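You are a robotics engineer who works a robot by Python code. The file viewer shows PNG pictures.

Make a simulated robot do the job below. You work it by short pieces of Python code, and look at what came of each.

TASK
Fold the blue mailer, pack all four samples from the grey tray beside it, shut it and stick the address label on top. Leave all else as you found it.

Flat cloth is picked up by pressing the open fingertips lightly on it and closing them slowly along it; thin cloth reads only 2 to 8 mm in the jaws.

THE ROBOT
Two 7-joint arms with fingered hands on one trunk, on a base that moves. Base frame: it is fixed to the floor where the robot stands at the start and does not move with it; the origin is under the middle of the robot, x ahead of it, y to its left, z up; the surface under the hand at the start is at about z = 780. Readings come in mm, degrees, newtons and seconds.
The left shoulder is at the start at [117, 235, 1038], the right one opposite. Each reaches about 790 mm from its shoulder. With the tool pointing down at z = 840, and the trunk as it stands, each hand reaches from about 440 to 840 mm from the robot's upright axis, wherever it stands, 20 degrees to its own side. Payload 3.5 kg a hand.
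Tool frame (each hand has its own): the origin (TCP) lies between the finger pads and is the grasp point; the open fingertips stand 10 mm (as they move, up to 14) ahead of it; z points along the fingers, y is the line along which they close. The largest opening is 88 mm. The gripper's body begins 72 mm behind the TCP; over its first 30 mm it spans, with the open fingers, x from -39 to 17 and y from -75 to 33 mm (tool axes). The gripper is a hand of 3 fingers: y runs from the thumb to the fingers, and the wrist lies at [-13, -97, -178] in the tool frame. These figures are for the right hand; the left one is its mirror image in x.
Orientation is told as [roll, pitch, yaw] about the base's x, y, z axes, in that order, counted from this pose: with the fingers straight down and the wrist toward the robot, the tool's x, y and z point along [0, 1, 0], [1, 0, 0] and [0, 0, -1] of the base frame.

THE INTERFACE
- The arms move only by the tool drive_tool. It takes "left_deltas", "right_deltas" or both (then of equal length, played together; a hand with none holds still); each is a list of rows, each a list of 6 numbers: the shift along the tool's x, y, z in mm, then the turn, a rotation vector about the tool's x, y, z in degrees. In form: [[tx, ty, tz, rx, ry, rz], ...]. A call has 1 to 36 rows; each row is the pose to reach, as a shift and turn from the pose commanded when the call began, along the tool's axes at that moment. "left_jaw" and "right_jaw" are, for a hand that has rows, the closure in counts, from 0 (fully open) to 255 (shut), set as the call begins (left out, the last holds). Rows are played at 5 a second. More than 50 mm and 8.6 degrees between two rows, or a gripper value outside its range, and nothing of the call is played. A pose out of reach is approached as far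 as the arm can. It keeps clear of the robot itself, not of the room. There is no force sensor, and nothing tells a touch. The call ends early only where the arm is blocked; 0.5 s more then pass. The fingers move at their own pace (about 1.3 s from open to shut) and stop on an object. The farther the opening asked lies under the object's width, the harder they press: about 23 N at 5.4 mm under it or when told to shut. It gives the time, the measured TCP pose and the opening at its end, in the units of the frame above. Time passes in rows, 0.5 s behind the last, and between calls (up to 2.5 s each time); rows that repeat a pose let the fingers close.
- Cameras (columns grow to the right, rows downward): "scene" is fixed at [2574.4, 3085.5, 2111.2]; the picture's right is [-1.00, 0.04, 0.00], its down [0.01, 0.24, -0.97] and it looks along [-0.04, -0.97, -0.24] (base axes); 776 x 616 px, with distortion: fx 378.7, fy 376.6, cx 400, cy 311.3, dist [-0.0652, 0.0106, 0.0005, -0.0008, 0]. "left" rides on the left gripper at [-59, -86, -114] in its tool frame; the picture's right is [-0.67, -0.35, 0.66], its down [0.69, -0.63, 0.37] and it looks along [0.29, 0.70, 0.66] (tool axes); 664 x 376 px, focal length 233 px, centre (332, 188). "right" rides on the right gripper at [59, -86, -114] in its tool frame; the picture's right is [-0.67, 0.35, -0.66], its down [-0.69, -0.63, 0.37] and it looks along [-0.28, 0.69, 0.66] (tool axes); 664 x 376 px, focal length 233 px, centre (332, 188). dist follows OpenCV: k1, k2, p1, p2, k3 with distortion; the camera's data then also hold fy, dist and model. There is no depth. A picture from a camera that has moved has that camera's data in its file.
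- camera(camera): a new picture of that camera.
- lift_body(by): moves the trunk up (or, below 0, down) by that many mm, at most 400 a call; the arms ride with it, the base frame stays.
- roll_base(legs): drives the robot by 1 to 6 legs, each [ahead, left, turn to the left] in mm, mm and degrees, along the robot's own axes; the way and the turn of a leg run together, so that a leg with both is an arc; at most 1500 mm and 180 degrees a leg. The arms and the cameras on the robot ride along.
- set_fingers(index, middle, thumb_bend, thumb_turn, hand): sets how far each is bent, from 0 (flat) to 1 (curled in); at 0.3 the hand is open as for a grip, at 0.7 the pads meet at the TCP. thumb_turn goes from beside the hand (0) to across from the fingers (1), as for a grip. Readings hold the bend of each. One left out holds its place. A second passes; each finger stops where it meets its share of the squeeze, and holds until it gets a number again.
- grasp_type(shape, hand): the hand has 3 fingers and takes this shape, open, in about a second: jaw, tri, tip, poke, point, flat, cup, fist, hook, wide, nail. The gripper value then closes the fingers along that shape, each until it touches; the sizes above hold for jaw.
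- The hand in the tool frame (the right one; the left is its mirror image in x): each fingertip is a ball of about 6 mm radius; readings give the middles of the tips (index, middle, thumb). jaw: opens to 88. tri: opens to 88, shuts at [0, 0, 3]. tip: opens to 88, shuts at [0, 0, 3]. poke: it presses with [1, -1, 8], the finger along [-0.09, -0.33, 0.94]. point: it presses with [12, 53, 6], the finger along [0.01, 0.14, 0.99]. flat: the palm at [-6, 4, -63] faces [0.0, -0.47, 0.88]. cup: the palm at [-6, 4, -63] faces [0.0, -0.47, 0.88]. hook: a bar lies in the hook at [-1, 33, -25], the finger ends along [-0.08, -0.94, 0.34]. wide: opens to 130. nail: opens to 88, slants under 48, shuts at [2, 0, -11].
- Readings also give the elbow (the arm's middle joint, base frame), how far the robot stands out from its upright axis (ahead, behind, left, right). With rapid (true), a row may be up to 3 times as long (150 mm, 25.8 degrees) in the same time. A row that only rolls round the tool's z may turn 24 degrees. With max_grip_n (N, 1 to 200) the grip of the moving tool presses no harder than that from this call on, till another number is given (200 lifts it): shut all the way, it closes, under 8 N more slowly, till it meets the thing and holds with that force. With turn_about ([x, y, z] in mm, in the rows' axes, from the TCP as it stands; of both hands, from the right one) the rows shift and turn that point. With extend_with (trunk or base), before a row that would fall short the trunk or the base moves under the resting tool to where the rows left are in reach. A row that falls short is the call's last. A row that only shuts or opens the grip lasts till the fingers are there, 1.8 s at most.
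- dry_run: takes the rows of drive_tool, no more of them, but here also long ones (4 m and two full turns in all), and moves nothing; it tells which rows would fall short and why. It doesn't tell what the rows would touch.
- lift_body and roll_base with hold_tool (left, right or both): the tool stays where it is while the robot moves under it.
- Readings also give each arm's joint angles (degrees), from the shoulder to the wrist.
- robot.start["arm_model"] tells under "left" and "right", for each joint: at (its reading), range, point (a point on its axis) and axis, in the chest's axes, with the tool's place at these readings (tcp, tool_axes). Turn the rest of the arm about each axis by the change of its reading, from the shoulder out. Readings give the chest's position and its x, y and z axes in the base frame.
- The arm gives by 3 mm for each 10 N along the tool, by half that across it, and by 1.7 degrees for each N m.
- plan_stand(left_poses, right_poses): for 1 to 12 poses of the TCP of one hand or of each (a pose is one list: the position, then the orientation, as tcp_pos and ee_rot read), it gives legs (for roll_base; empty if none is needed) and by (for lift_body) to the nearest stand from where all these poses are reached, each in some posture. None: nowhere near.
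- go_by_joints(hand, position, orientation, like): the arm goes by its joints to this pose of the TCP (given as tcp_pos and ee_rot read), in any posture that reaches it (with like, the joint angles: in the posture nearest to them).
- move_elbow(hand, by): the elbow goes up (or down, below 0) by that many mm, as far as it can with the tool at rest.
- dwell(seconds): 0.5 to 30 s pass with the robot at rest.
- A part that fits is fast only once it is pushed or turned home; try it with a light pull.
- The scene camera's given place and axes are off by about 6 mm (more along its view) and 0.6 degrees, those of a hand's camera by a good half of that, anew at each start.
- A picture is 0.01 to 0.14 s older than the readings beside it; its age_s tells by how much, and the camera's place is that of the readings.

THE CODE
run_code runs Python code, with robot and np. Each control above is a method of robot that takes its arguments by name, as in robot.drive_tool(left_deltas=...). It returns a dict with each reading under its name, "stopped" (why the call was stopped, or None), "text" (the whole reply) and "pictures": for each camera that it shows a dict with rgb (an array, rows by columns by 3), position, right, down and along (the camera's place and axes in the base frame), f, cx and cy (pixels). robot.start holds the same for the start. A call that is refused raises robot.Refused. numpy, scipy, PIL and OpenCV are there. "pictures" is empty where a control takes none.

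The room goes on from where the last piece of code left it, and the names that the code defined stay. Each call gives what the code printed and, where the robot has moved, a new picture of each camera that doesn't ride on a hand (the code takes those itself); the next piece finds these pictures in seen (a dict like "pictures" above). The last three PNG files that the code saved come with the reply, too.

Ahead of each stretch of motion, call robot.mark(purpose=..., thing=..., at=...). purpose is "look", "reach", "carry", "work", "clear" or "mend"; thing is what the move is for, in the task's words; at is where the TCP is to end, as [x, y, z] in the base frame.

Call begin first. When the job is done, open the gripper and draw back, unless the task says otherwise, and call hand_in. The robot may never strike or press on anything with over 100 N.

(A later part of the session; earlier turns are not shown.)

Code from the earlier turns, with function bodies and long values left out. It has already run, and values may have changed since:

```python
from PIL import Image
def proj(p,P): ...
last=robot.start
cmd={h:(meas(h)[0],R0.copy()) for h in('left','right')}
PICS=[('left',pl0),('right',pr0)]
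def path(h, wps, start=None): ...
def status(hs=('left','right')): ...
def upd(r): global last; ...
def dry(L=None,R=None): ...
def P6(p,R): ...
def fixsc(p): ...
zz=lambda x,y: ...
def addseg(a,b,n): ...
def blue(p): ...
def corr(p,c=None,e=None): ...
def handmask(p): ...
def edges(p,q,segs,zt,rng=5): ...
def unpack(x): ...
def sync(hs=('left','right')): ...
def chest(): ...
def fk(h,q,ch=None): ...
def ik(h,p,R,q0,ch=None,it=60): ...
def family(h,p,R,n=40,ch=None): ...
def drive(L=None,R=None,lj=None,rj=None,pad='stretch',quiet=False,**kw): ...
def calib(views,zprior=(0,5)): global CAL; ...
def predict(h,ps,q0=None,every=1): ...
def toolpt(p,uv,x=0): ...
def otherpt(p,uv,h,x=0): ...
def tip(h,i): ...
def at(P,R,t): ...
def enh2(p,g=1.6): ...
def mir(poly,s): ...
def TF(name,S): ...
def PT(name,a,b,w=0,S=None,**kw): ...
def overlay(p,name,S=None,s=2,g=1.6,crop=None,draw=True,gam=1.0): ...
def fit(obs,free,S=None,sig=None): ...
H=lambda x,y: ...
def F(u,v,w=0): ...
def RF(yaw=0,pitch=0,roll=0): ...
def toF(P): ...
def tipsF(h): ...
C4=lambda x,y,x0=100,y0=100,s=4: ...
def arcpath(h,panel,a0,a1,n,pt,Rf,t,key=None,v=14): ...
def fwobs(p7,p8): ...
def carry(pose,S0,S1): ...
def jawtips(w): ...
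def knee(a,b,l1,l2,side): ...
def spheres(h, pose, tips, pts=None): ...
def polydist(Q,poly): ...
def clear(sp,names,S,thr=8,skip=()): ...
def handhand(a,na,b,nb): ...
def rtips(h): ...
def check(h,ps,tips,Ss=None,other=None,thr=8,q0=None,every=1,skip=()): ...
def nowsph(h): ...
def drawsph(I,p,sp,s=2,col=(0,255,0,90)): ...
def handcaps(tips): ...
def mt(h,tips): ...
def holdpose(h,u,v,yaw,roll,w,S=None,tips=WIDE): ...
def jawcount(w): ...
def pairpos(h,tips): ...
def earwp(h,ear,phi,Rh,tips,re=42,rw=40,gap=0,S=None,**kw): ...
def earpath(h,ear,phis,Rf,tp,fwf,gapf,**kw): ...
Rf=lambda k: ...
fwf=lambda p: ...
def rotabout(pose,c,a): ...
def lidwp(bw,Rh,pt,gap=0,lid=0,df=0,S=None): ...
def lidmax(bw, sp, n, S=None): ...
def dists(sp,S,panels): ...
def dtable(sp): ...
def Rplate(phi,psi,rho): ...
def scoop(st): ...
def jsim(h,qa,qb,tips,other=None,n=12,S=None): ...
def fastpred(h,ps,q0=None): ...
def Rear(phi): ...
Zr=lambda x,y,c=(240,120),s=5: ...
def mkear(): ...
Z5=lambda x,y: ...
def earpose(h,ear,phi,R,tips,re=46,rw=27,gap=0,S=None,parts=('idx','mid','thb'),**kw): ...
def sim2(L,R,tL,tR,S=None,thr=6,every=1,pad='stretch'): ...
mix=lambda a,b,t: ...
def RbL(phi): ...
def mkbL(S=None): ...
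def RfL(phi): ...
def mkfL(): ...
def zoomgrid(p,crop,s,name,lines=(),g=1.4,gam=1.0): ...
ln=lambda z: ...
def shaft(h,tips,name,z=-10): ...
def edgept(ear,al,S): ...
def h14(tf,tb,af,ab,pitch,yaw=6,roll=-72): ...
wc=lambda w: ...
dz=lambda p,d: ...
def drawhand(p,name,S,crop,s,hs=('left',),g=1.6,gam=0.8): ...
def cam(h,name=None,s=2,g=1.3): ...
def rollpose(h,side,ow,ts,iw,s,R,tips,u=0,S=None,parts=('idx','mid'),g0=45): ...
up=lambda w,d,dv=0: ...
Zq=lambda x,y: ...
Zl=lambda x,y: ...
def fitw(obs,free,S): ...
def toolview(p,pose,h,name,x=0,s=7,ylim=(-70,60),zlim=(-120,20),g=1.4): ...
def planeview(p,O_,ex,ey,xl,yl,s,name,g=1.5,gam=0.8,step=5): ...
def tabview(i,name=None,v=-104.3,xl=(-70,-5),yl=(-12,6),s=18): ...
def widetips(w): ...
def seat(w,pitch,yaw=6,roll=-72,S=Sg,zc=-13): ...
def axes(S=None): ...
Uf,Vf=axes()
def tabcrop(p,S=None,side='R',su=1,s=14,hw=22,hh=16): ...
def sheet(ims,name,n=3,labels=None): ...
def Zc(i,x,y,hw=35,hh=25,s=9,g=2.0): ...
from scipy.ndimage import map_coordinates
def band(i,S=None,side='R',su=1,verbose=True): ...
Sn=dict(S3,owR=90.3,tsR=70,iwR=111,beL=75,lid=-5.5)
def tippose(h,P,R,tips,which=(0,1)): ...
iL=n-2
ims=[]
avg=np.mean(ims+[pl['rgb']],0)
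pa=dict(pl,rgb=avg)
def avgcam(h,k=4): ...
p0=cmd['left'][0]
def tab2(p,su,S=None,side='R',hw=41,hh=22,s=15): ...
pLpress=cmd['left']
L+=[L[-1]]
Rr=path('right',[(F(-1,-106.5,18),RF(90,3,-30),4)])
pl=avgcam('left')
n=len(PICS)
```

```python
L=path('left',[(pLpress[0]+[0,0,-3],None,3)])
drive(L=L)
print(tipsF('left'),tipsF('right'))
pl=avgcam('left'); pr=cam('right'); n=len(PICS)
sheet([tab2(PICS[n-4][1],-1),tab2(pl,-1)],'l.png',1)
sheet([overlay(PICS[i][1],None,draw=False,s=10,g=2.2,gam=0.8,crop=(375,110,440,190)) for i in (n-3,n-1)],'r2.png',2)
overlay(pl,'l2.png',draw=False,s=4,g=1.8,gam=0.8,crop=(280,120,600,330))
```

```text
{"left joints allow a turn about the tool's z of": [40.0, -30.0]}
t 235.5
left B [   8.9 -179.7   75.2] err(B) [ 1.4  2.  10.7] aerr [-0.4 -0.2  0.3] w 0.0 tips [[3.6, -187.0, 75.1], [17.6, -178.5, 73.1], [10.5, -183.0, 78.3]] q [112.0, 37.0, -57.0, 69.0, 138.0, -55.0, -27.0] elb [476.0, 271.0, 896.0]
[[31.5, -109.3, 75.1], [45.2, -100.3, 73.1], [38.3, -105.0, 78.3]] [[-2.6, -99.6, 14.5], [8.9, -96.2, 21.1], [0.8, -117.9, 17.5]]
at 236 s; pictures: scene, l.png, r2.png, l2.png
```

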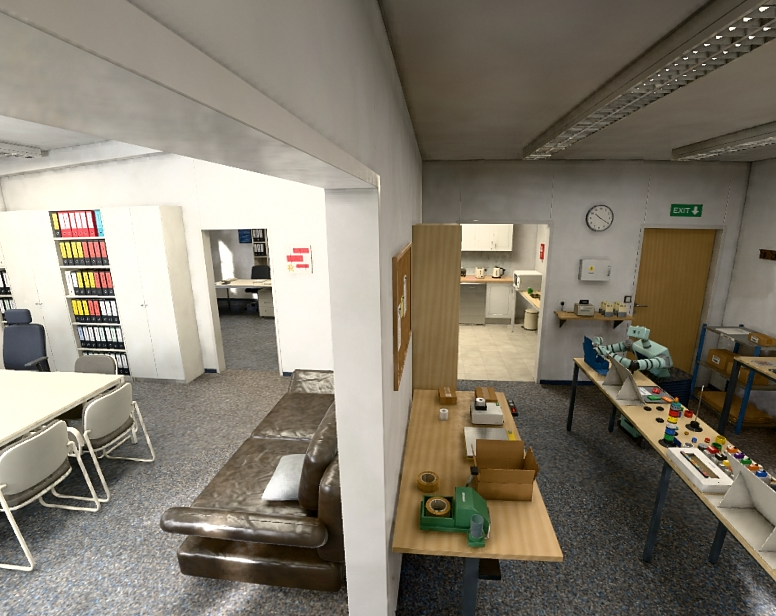

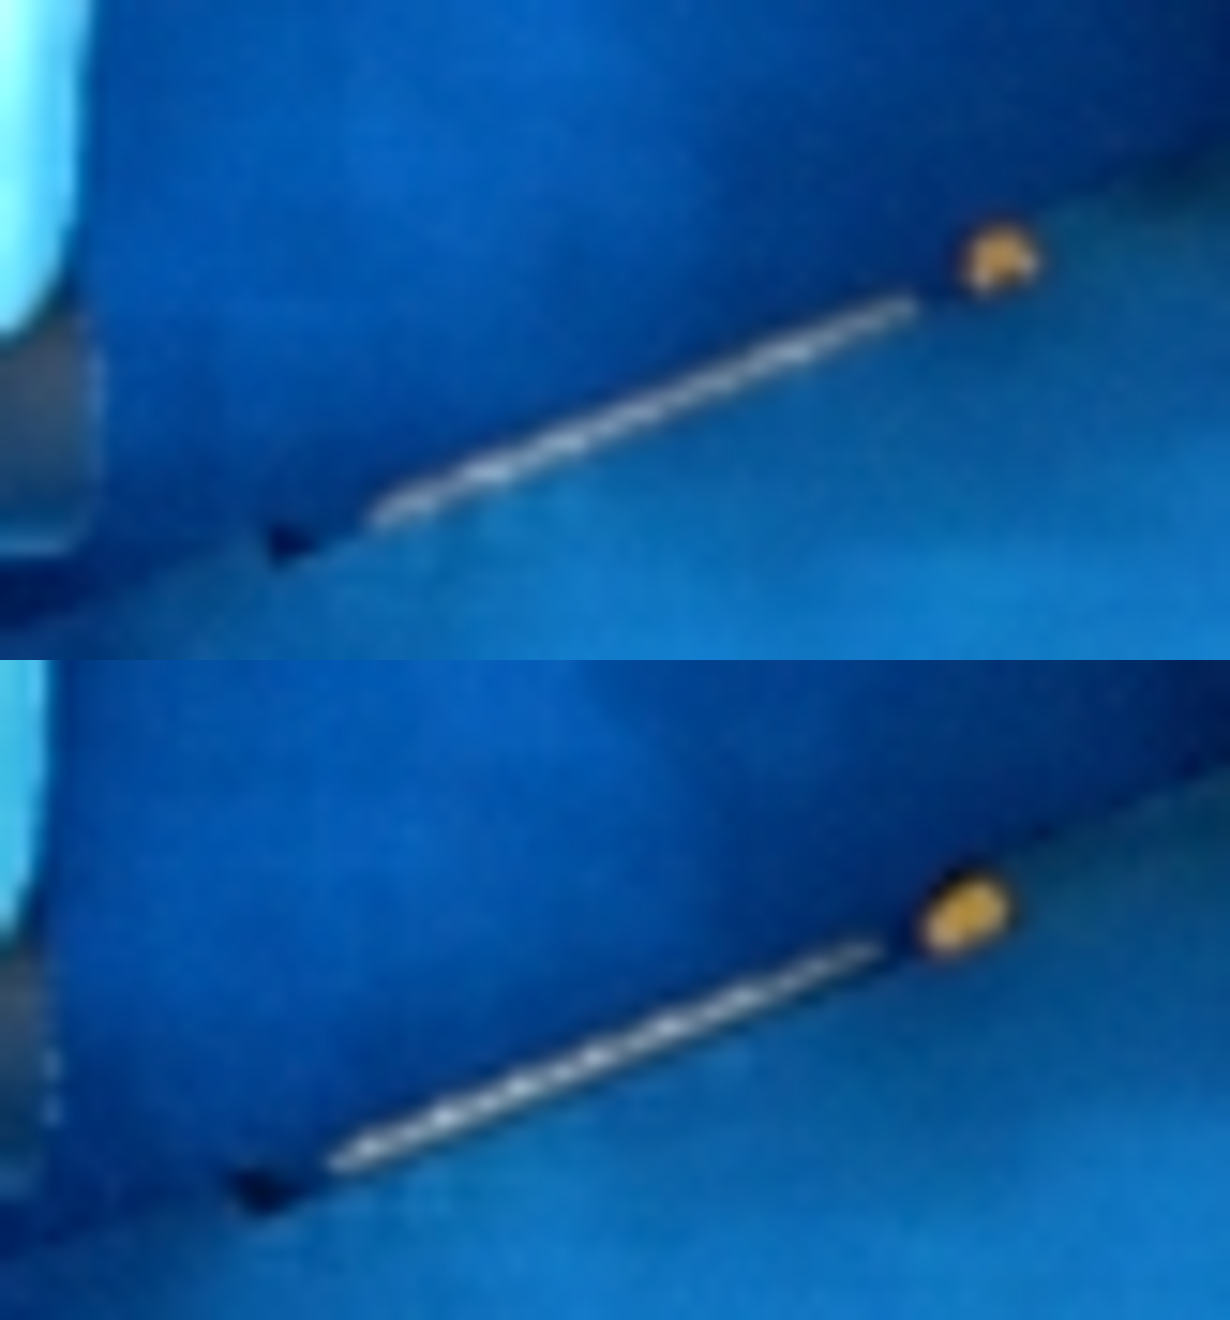

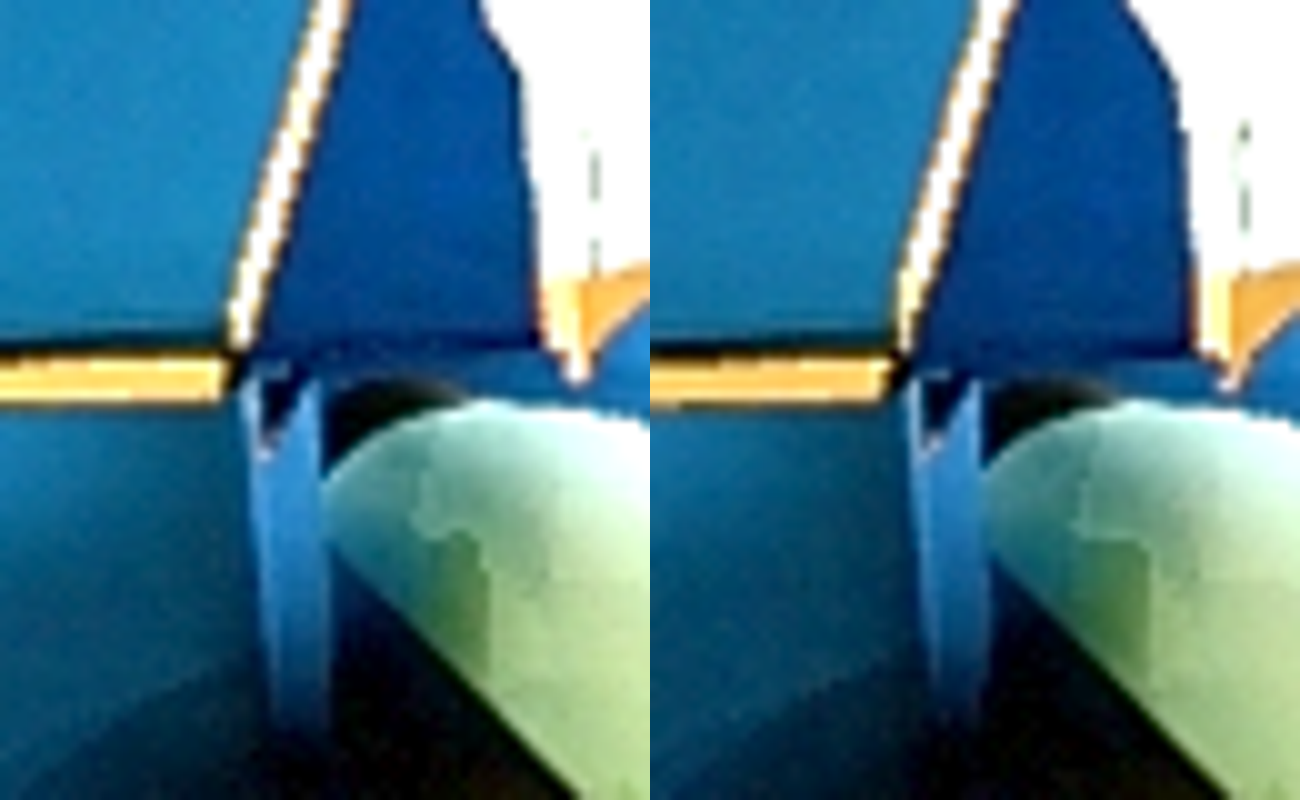

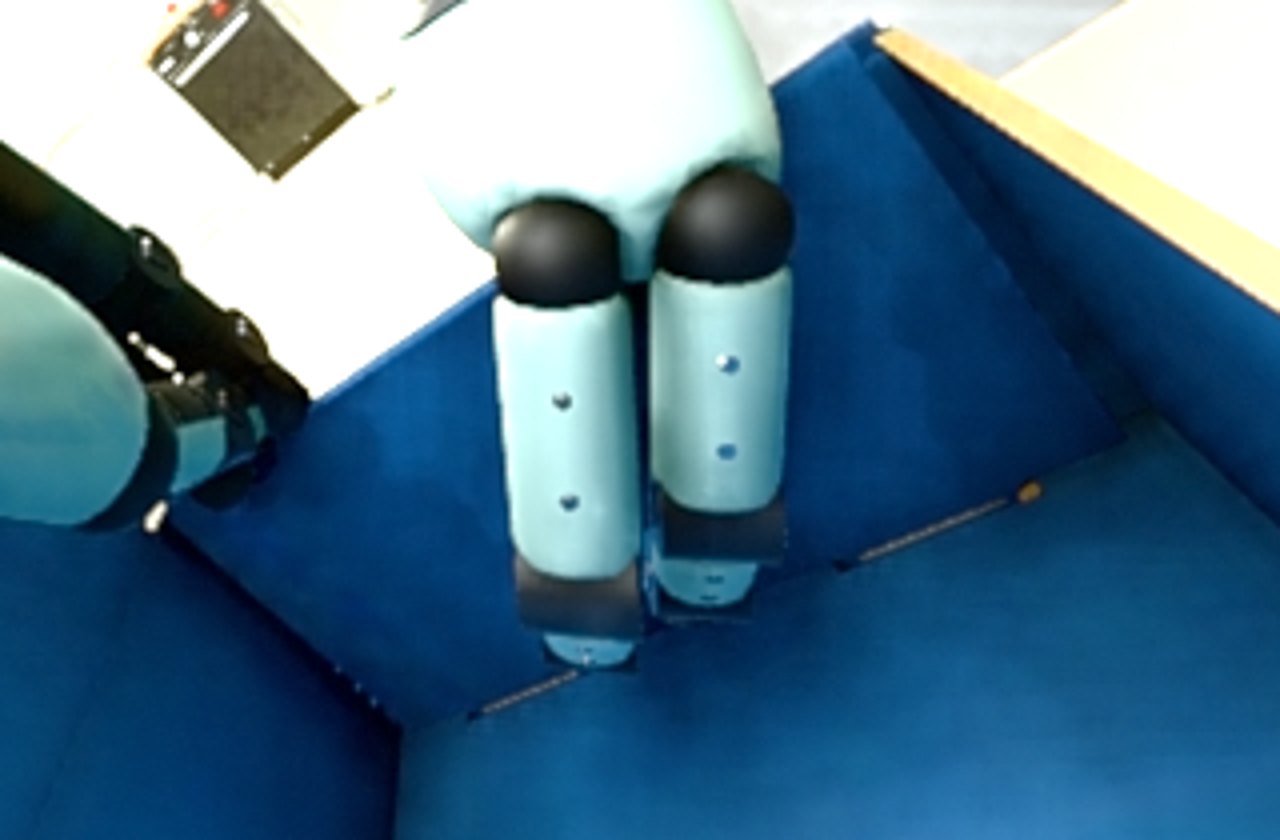

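```python
pr=avgcam('right'); n=len(PICS)
def edgeview(i,side='b',S=None,s=9):
    p=PICS[i][1]; q=corr(p); S=S or Sn; su=1 if side=='b' else -1
    a=proj(q,PT('floor',su*67,-112,0,S=S))[0]; b=proj(q,PT('floor',su*67,-112,70,S=S))[0]
    e=(b-a)/np.linalg.norm(b-a); nn=np.array([-e[1],e[0]]); Lg=np.linalg.norm(b-a)
    xs=np.linspace(-0.08*Lg,1.12*Lg,1300); ys=np.arange(-14,14,1/s)
    P=a[None,None]+xs[None,:,None]*e+ys[:,None,None]*nn
    im=np.stack([map_coordinates(p['rgb'][...,k].astype(float),[P[...,1],P[...,0]],order=3) for k in range(3)],-1)
    return Image.fromarray(np.clip(255*(im.clip(0)/255)**0.8*2.2,0,255).astype('u1'))
sel=[140,146,154,170,n-1]
sheet([edgeview(i,'b') for i in sel],'r.png',1,sel)
sheet([edgeview(i,'f') for i in sel],'r2.png',1,sel)
```

```text
at 236 s; pictures: r.png, r2.png
```

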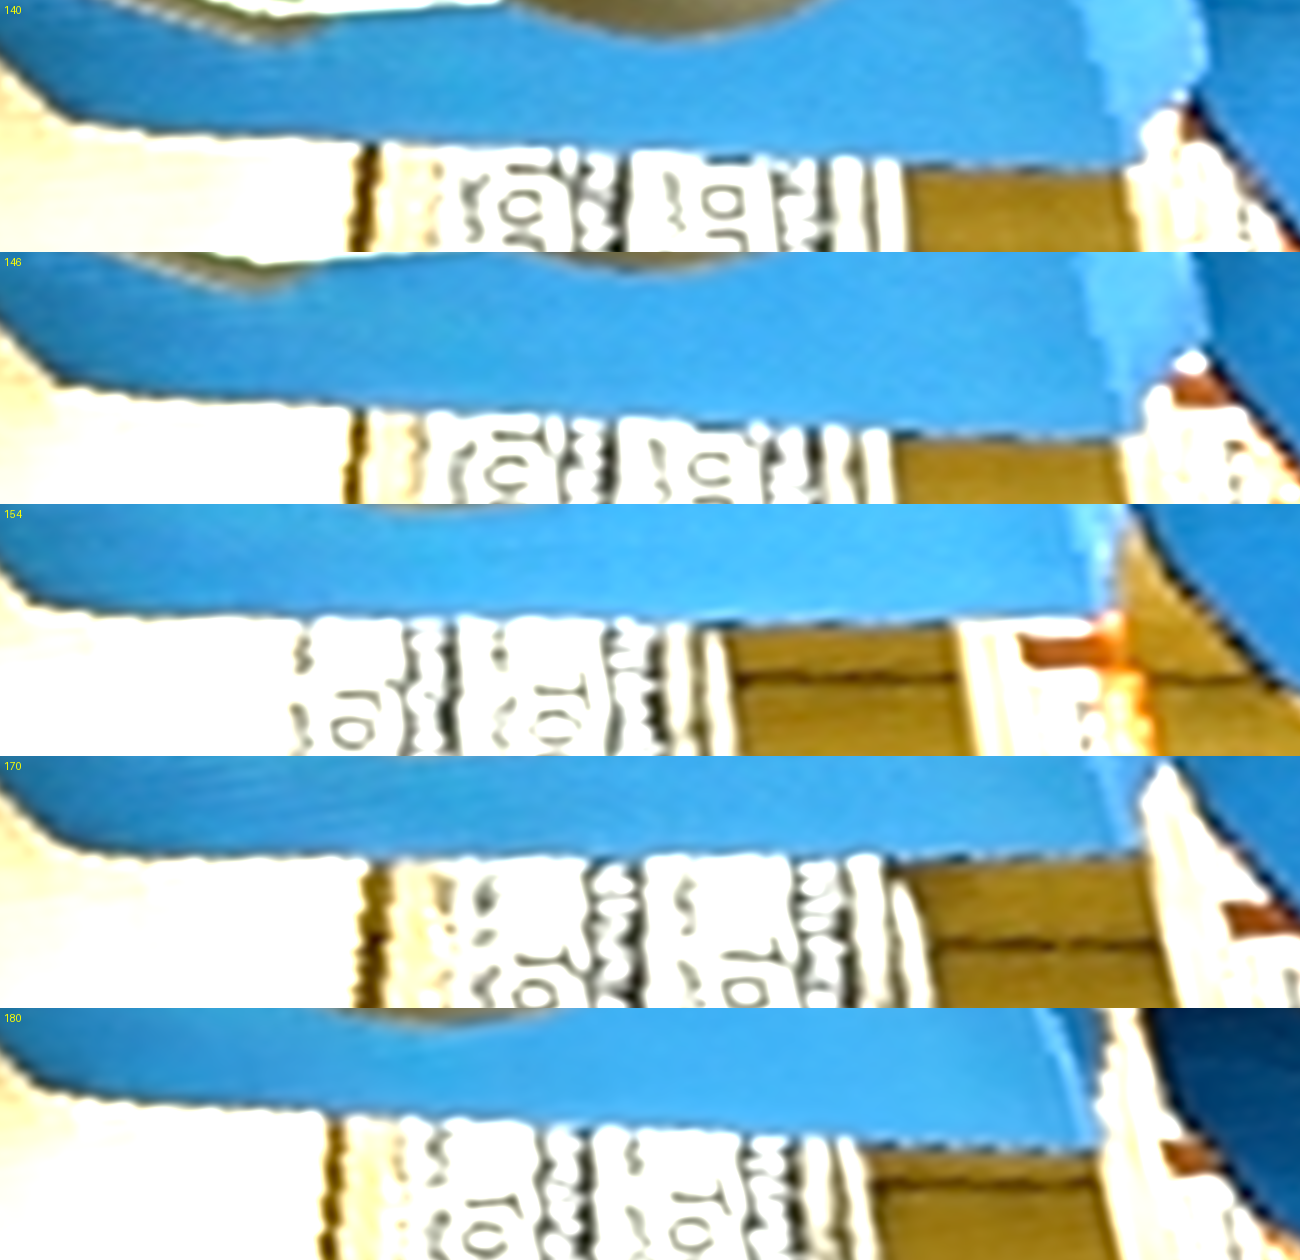

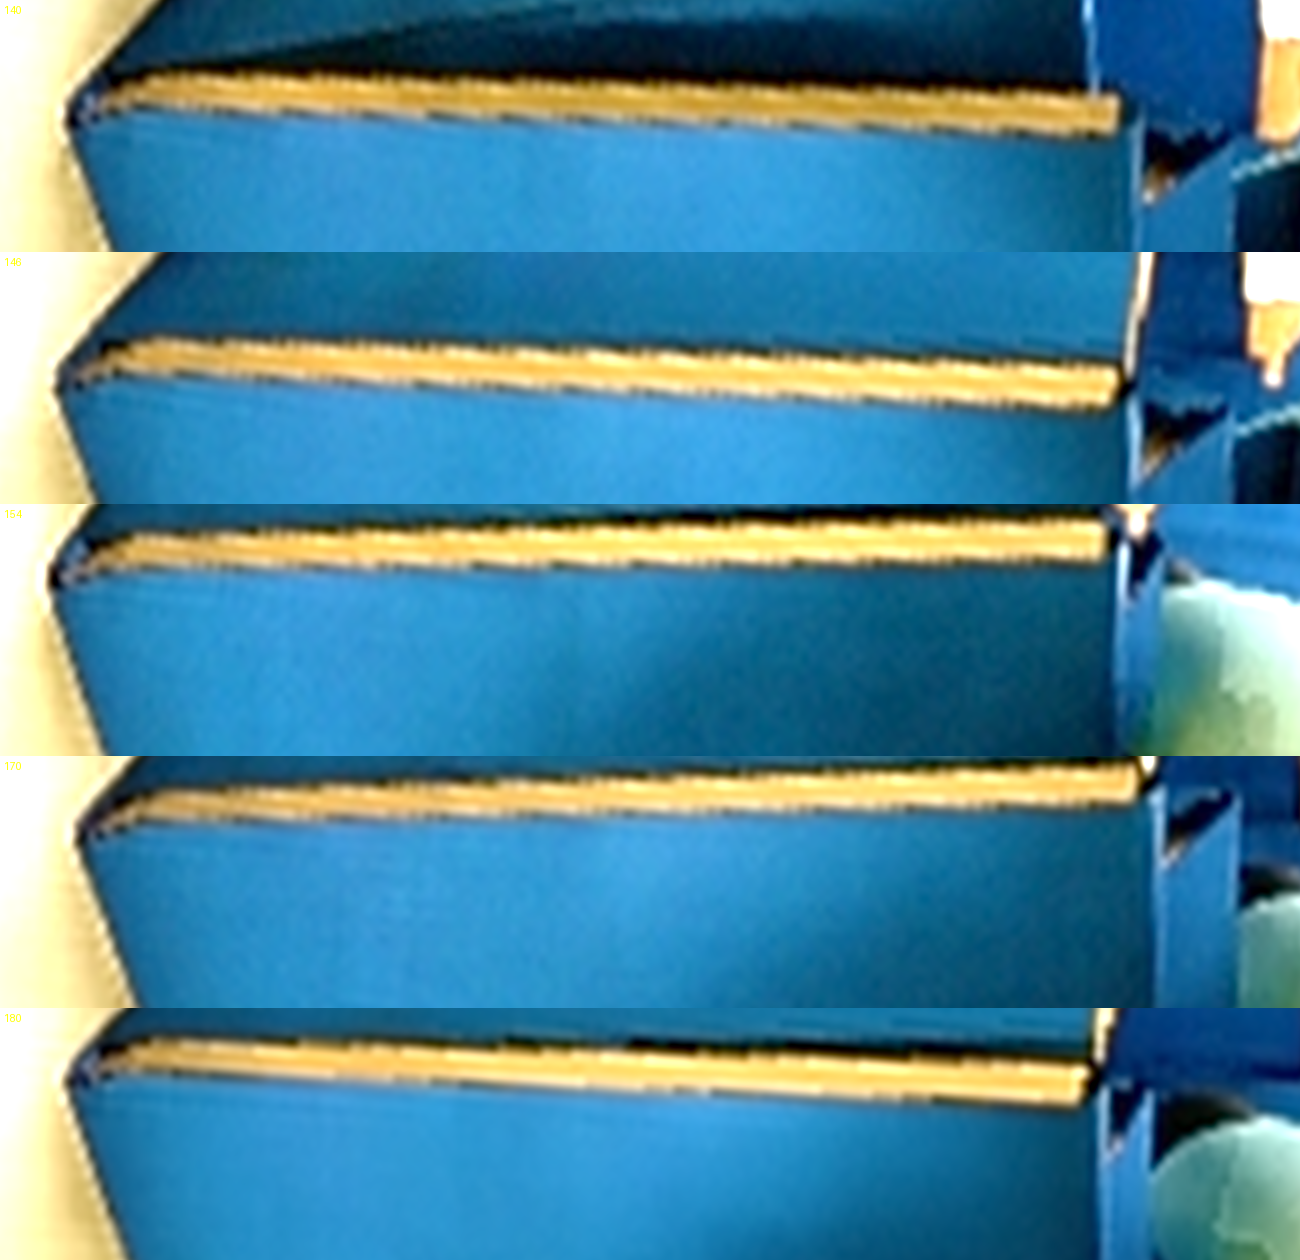

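```python
def topcorner(i,s=11,hw=20,hh=26):
    p=PICS[i][1]; q=corr(p); im=p['rgb'].astype(float)
    c=proj(q,PT('floor',-67,-111,67,S=Sn))[0]; x,y=int(round(c[0])),int(round(c[1]))
    return overlay(p,None,draw=False,s=s,g=2.2,gam=0.8,crop=(x-hw,y-hh,x+hw,y+hh)), toF(q['position'])
sel=[123,125,129,131,154,166,176,178,n-1]
o=[topcorner(i) for i in sel]
sheet([a[0] for a in o],'r.png',3,[(i,a[1].tolist()) for i,a in zip(sel,o)])
q=corr(PICS[n-1][1]); print(proj(q,PT('floor',-63,-105,67,S=Sn))[0],proj(q,PT('floor',-63,-105,70,S=Sn))[0],proj(q,PT('floor',-67,-111,67,S=Sn))[0],proj(q,PT('floor',-70,-109,67,S=Sn))[0],proj(q,PT('floor',-67,-109,67,S=Sn))[0])
```

```text
[404.06136338 151.85473582] [411.57174973 151.41320063] [402.13469664 151.29993066] [402.01207338 141.98979234] [402.56714553 148.62532359]
at 236 s; pictures: r.png
```

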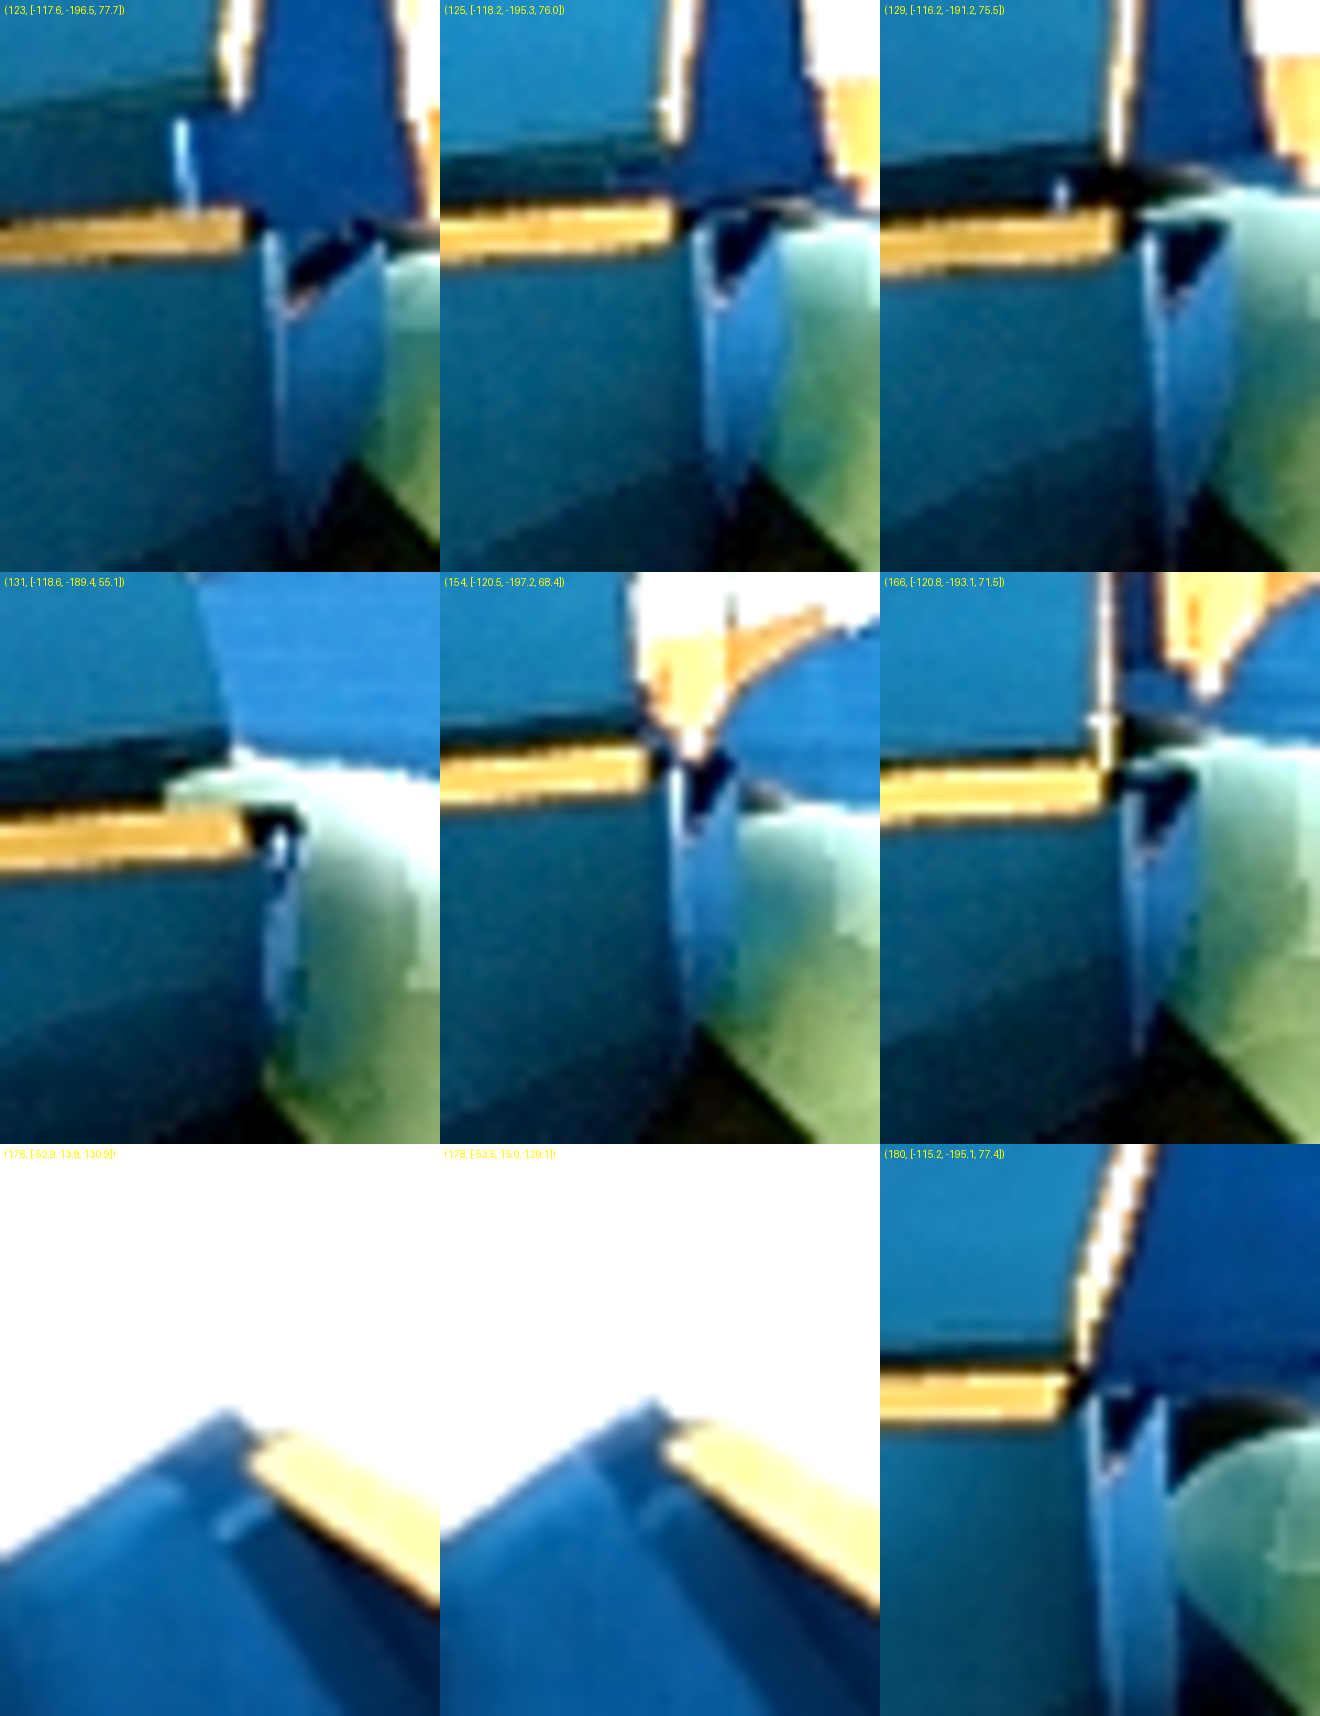

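```python
L=path('left',[(pLpress[0]+[0,0,-8],None,2)]); L+=[L[-1]]
Rr=path('right',[(F(-1,-108,15),RF(90,3,-30),2)])
drive(L=L,R=Rr,rj=255)
print(tipsF('left'),tipsF('right'))
pl=avgcam('left'); pr=avgcam('right'); n=len(PICS)
sheet([tab2(PICS[178][1],-1),tab2(pl,-1)],'l.png',1)
sel=[175,180,n-1]; o=[topcorner(i) for i in sel]
sheet([a[0] for a in o],'r.png',3,[(i,a[1].tolist()) for i,a in zip(sel,o)])
overlay(pl,'l2.png',draw=False,s=4,g=1.8,gam=0.8,crop=(280,120,600,330))
```

```text
{"left joints allow a turn about the tool's z of": [40.0, -30.0], "right joints allow a turn about the tool's z of": [150.0, -240.0]}
t 237.4
left B [   7.2 -180.7   71.8] err(B) [-0.3  1.1 12.3] aerr [-0.7  0.   0.1] w 0.0 tips [[3.0, -188.7, 71.8], [17.9, -180.4, 70.2], [9.6, -186.1, 76.1]] q [111.0, 37.0, -57.0, 68.0, 138.0, -55.0, -28.0] elb [477.0, 272.0, 896.0]
right B [ -29.4 -185.2   14.2] err(B) [-0.6 -0.4 -0.8] aerr [-0.1  0.   0. ] w 7.7 tips [[-29.0, -178.1, 11.9], [-19.9, -178.2, 16.1], [-29.2, -194.2, 13.1]] q [76.0, 47.0, -15.0, 115.0, 95.0, -101.0, 0.0] elb [410.0, -384.0, 769.0]
[[30.9, -110.9, 71.8], [45.5, -102.2, 70.2], [37.4, -108.1, 76.1]] [[-1.3, -101.3, 11.9], [7.7, -101.1, 16.1], [-1.1, -117.4, 13.1]]
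at 237 s; pictures: scene, l.png, r.png, l2.png
```

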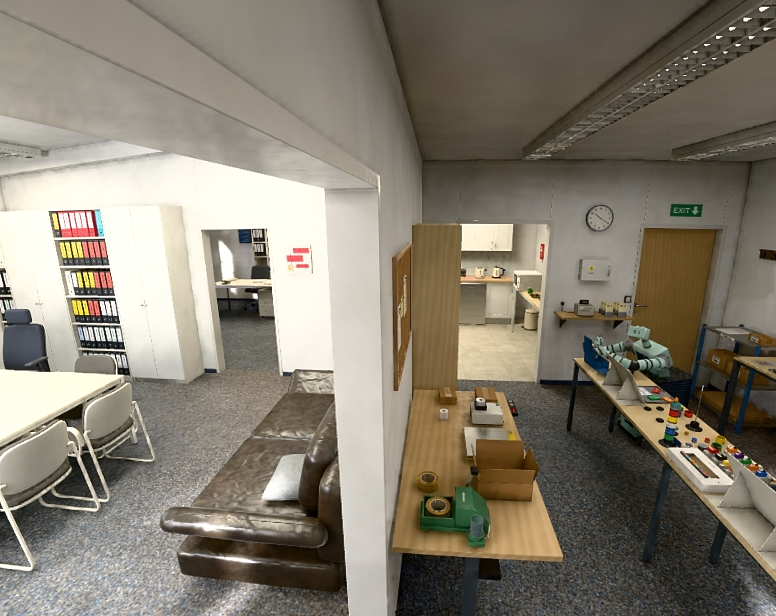

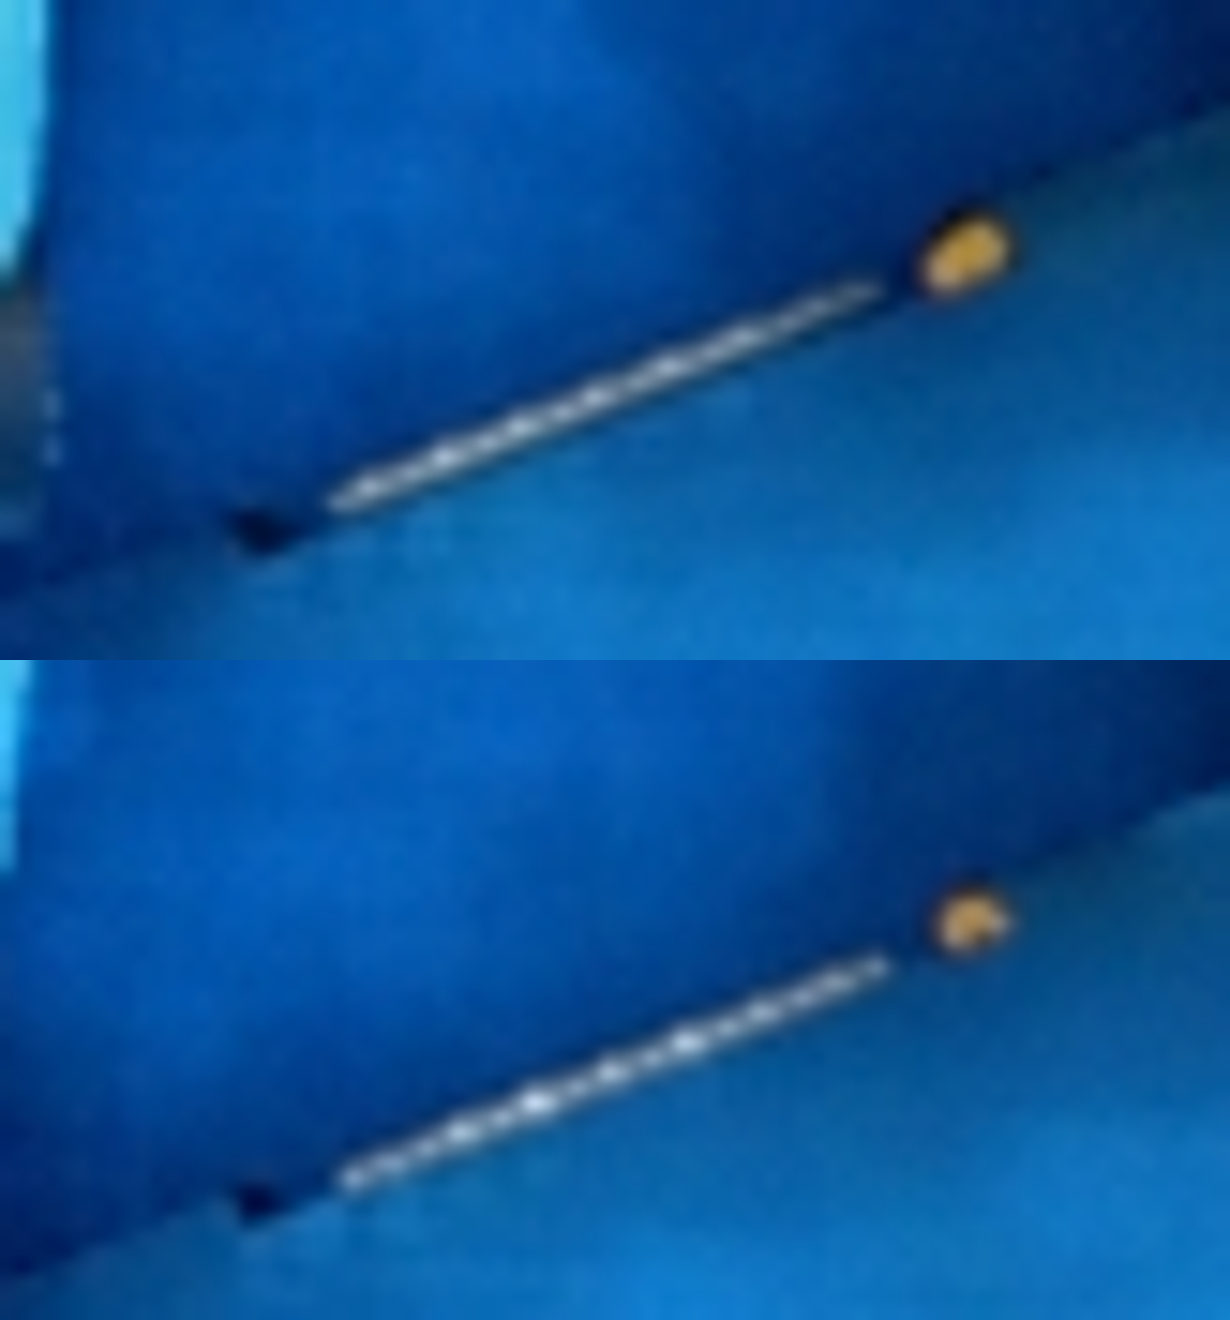

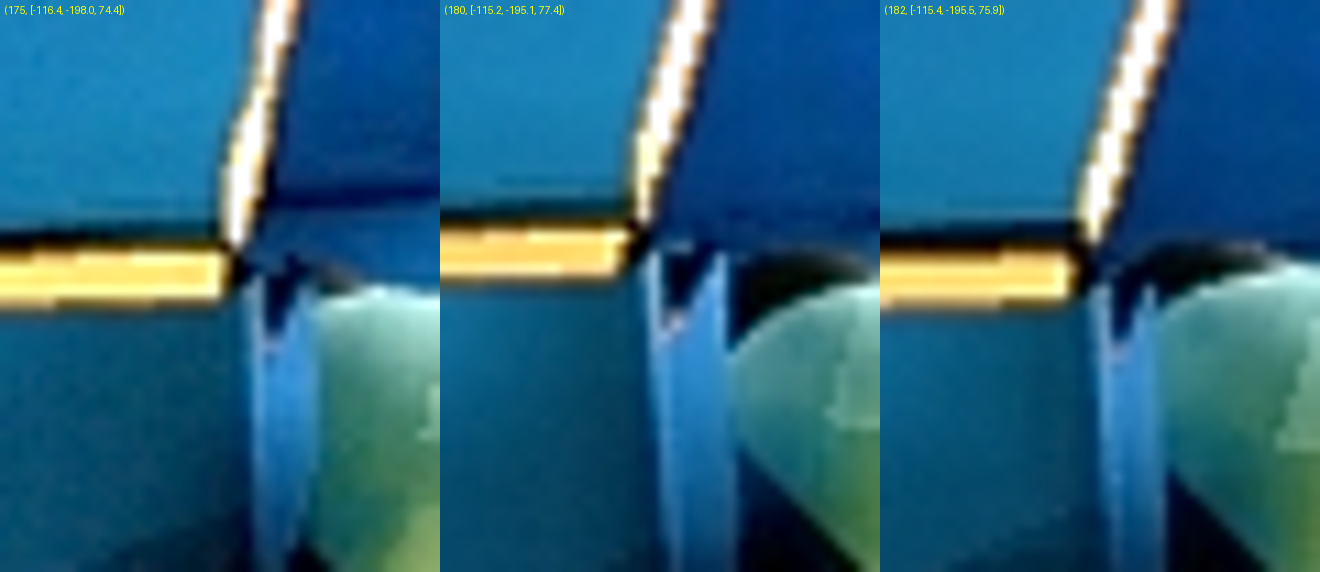

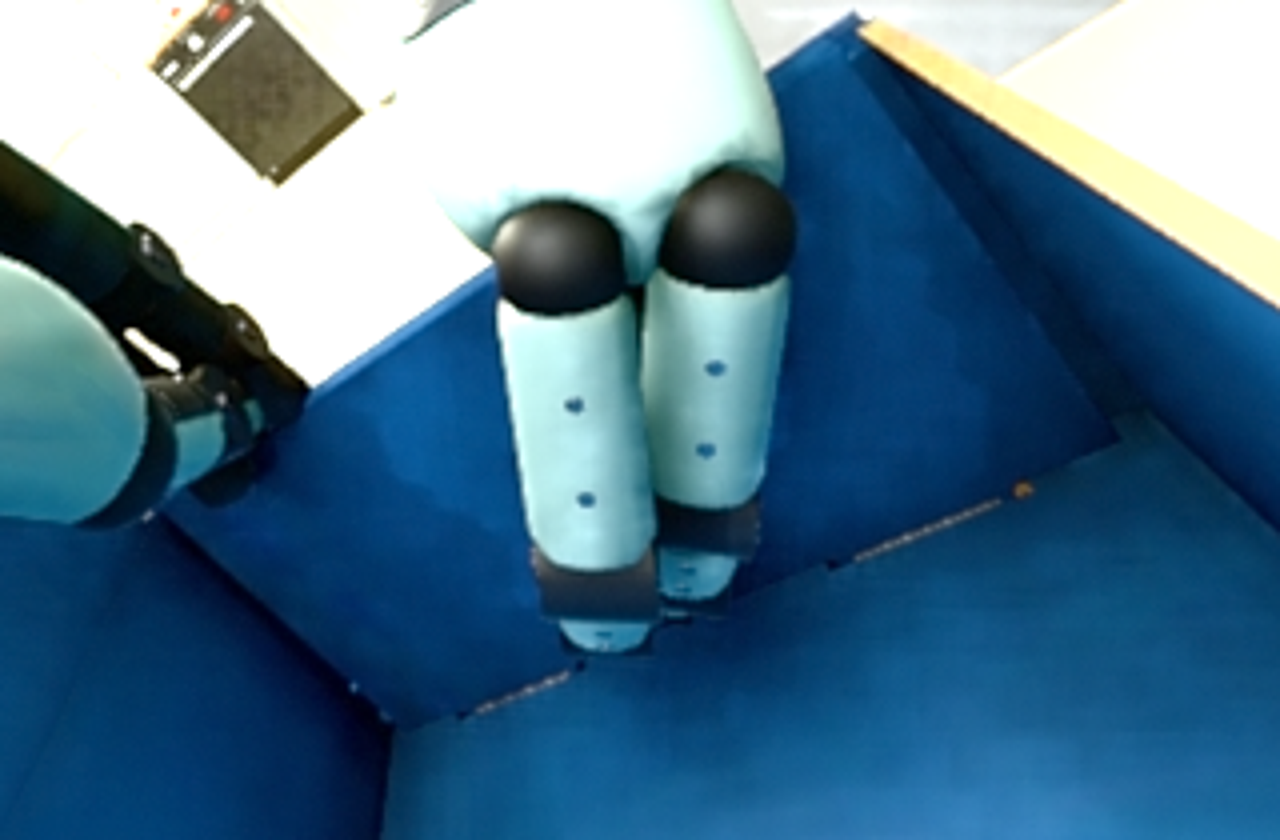

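```python
Rr=path('right',[(F(-1,-104,22),RF(90,3,-30),4)])
L=[cmd['left']]*3+path('left',[(pLpress[0]+[0,0,16],None,5)])
drive(L=L,R=[cmd['right']]+Rr,rj=jawcount(24),pad='hold')
print(tipsF('left'),tipsF('right'))
pl=avgcam('left'); pr=avgcam('right'); n=len(PICS)
sheet([tab2(PICS[181][1],-1),tab2(pl,-1,hh=22)],'l.png',1)
sel=[182,n-1]; o=[topcorner(i) for i in sel]
sheet([a[0] for a in o],'r.png',3,[(i,a[1].tolist()) for i,a in zip(sel,o)])
overlay(pl,'l2.png',draw=False,s=4,g=1.8,gam=0.8,crop=(280,120,600,330))
```

```text
{"left joints allow a turn about the tool's z of": [40.0, -40.0], "right joints allow a turn about the tool's z of": [150.0, -240.0]}
t 241.0
left B [   7.7 -181.1   82.4] err(B) [ 0.1  0.6 -1.1] aerr [ 0.1  0.1 -0. ] w 0.0 tips [[3.5, -186.0, 79.9], [17.2, -180.0, 80.2], [9.1, -185.6, 84.6]] q [113.0, 37.0, -57.0, 68.0, 138.0, -56.0, -25.0] elb [482.0, 271.0, 902.0]
right B [ -29.3 -180.3   21.9] err(B) [-0.6  0.5 -0.1] aerr [-0.  -0.  -0.2] w 24.0 tips [[-31.6, -162.0, 17.3], [-19.7, -163.0, 24.4], [-29.0, -198.9, 18.9]] q [78.0, 48.0, -16.0, 115.0, 96.0, -102.0, 3.0] elb [413.0, -383.0, 779.0]
[[31.4, -108.2, 79.9], [44.8, -101.8, 80.2], [36.9, -107.7, 84.6]] [[-4.5, -85.3, 17.3], [7.4, -86.0, 24.4], [-0.7, -122.1, 18.9]]
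at 243 s; pictures: scene, l.png, r.png, l2.png
```

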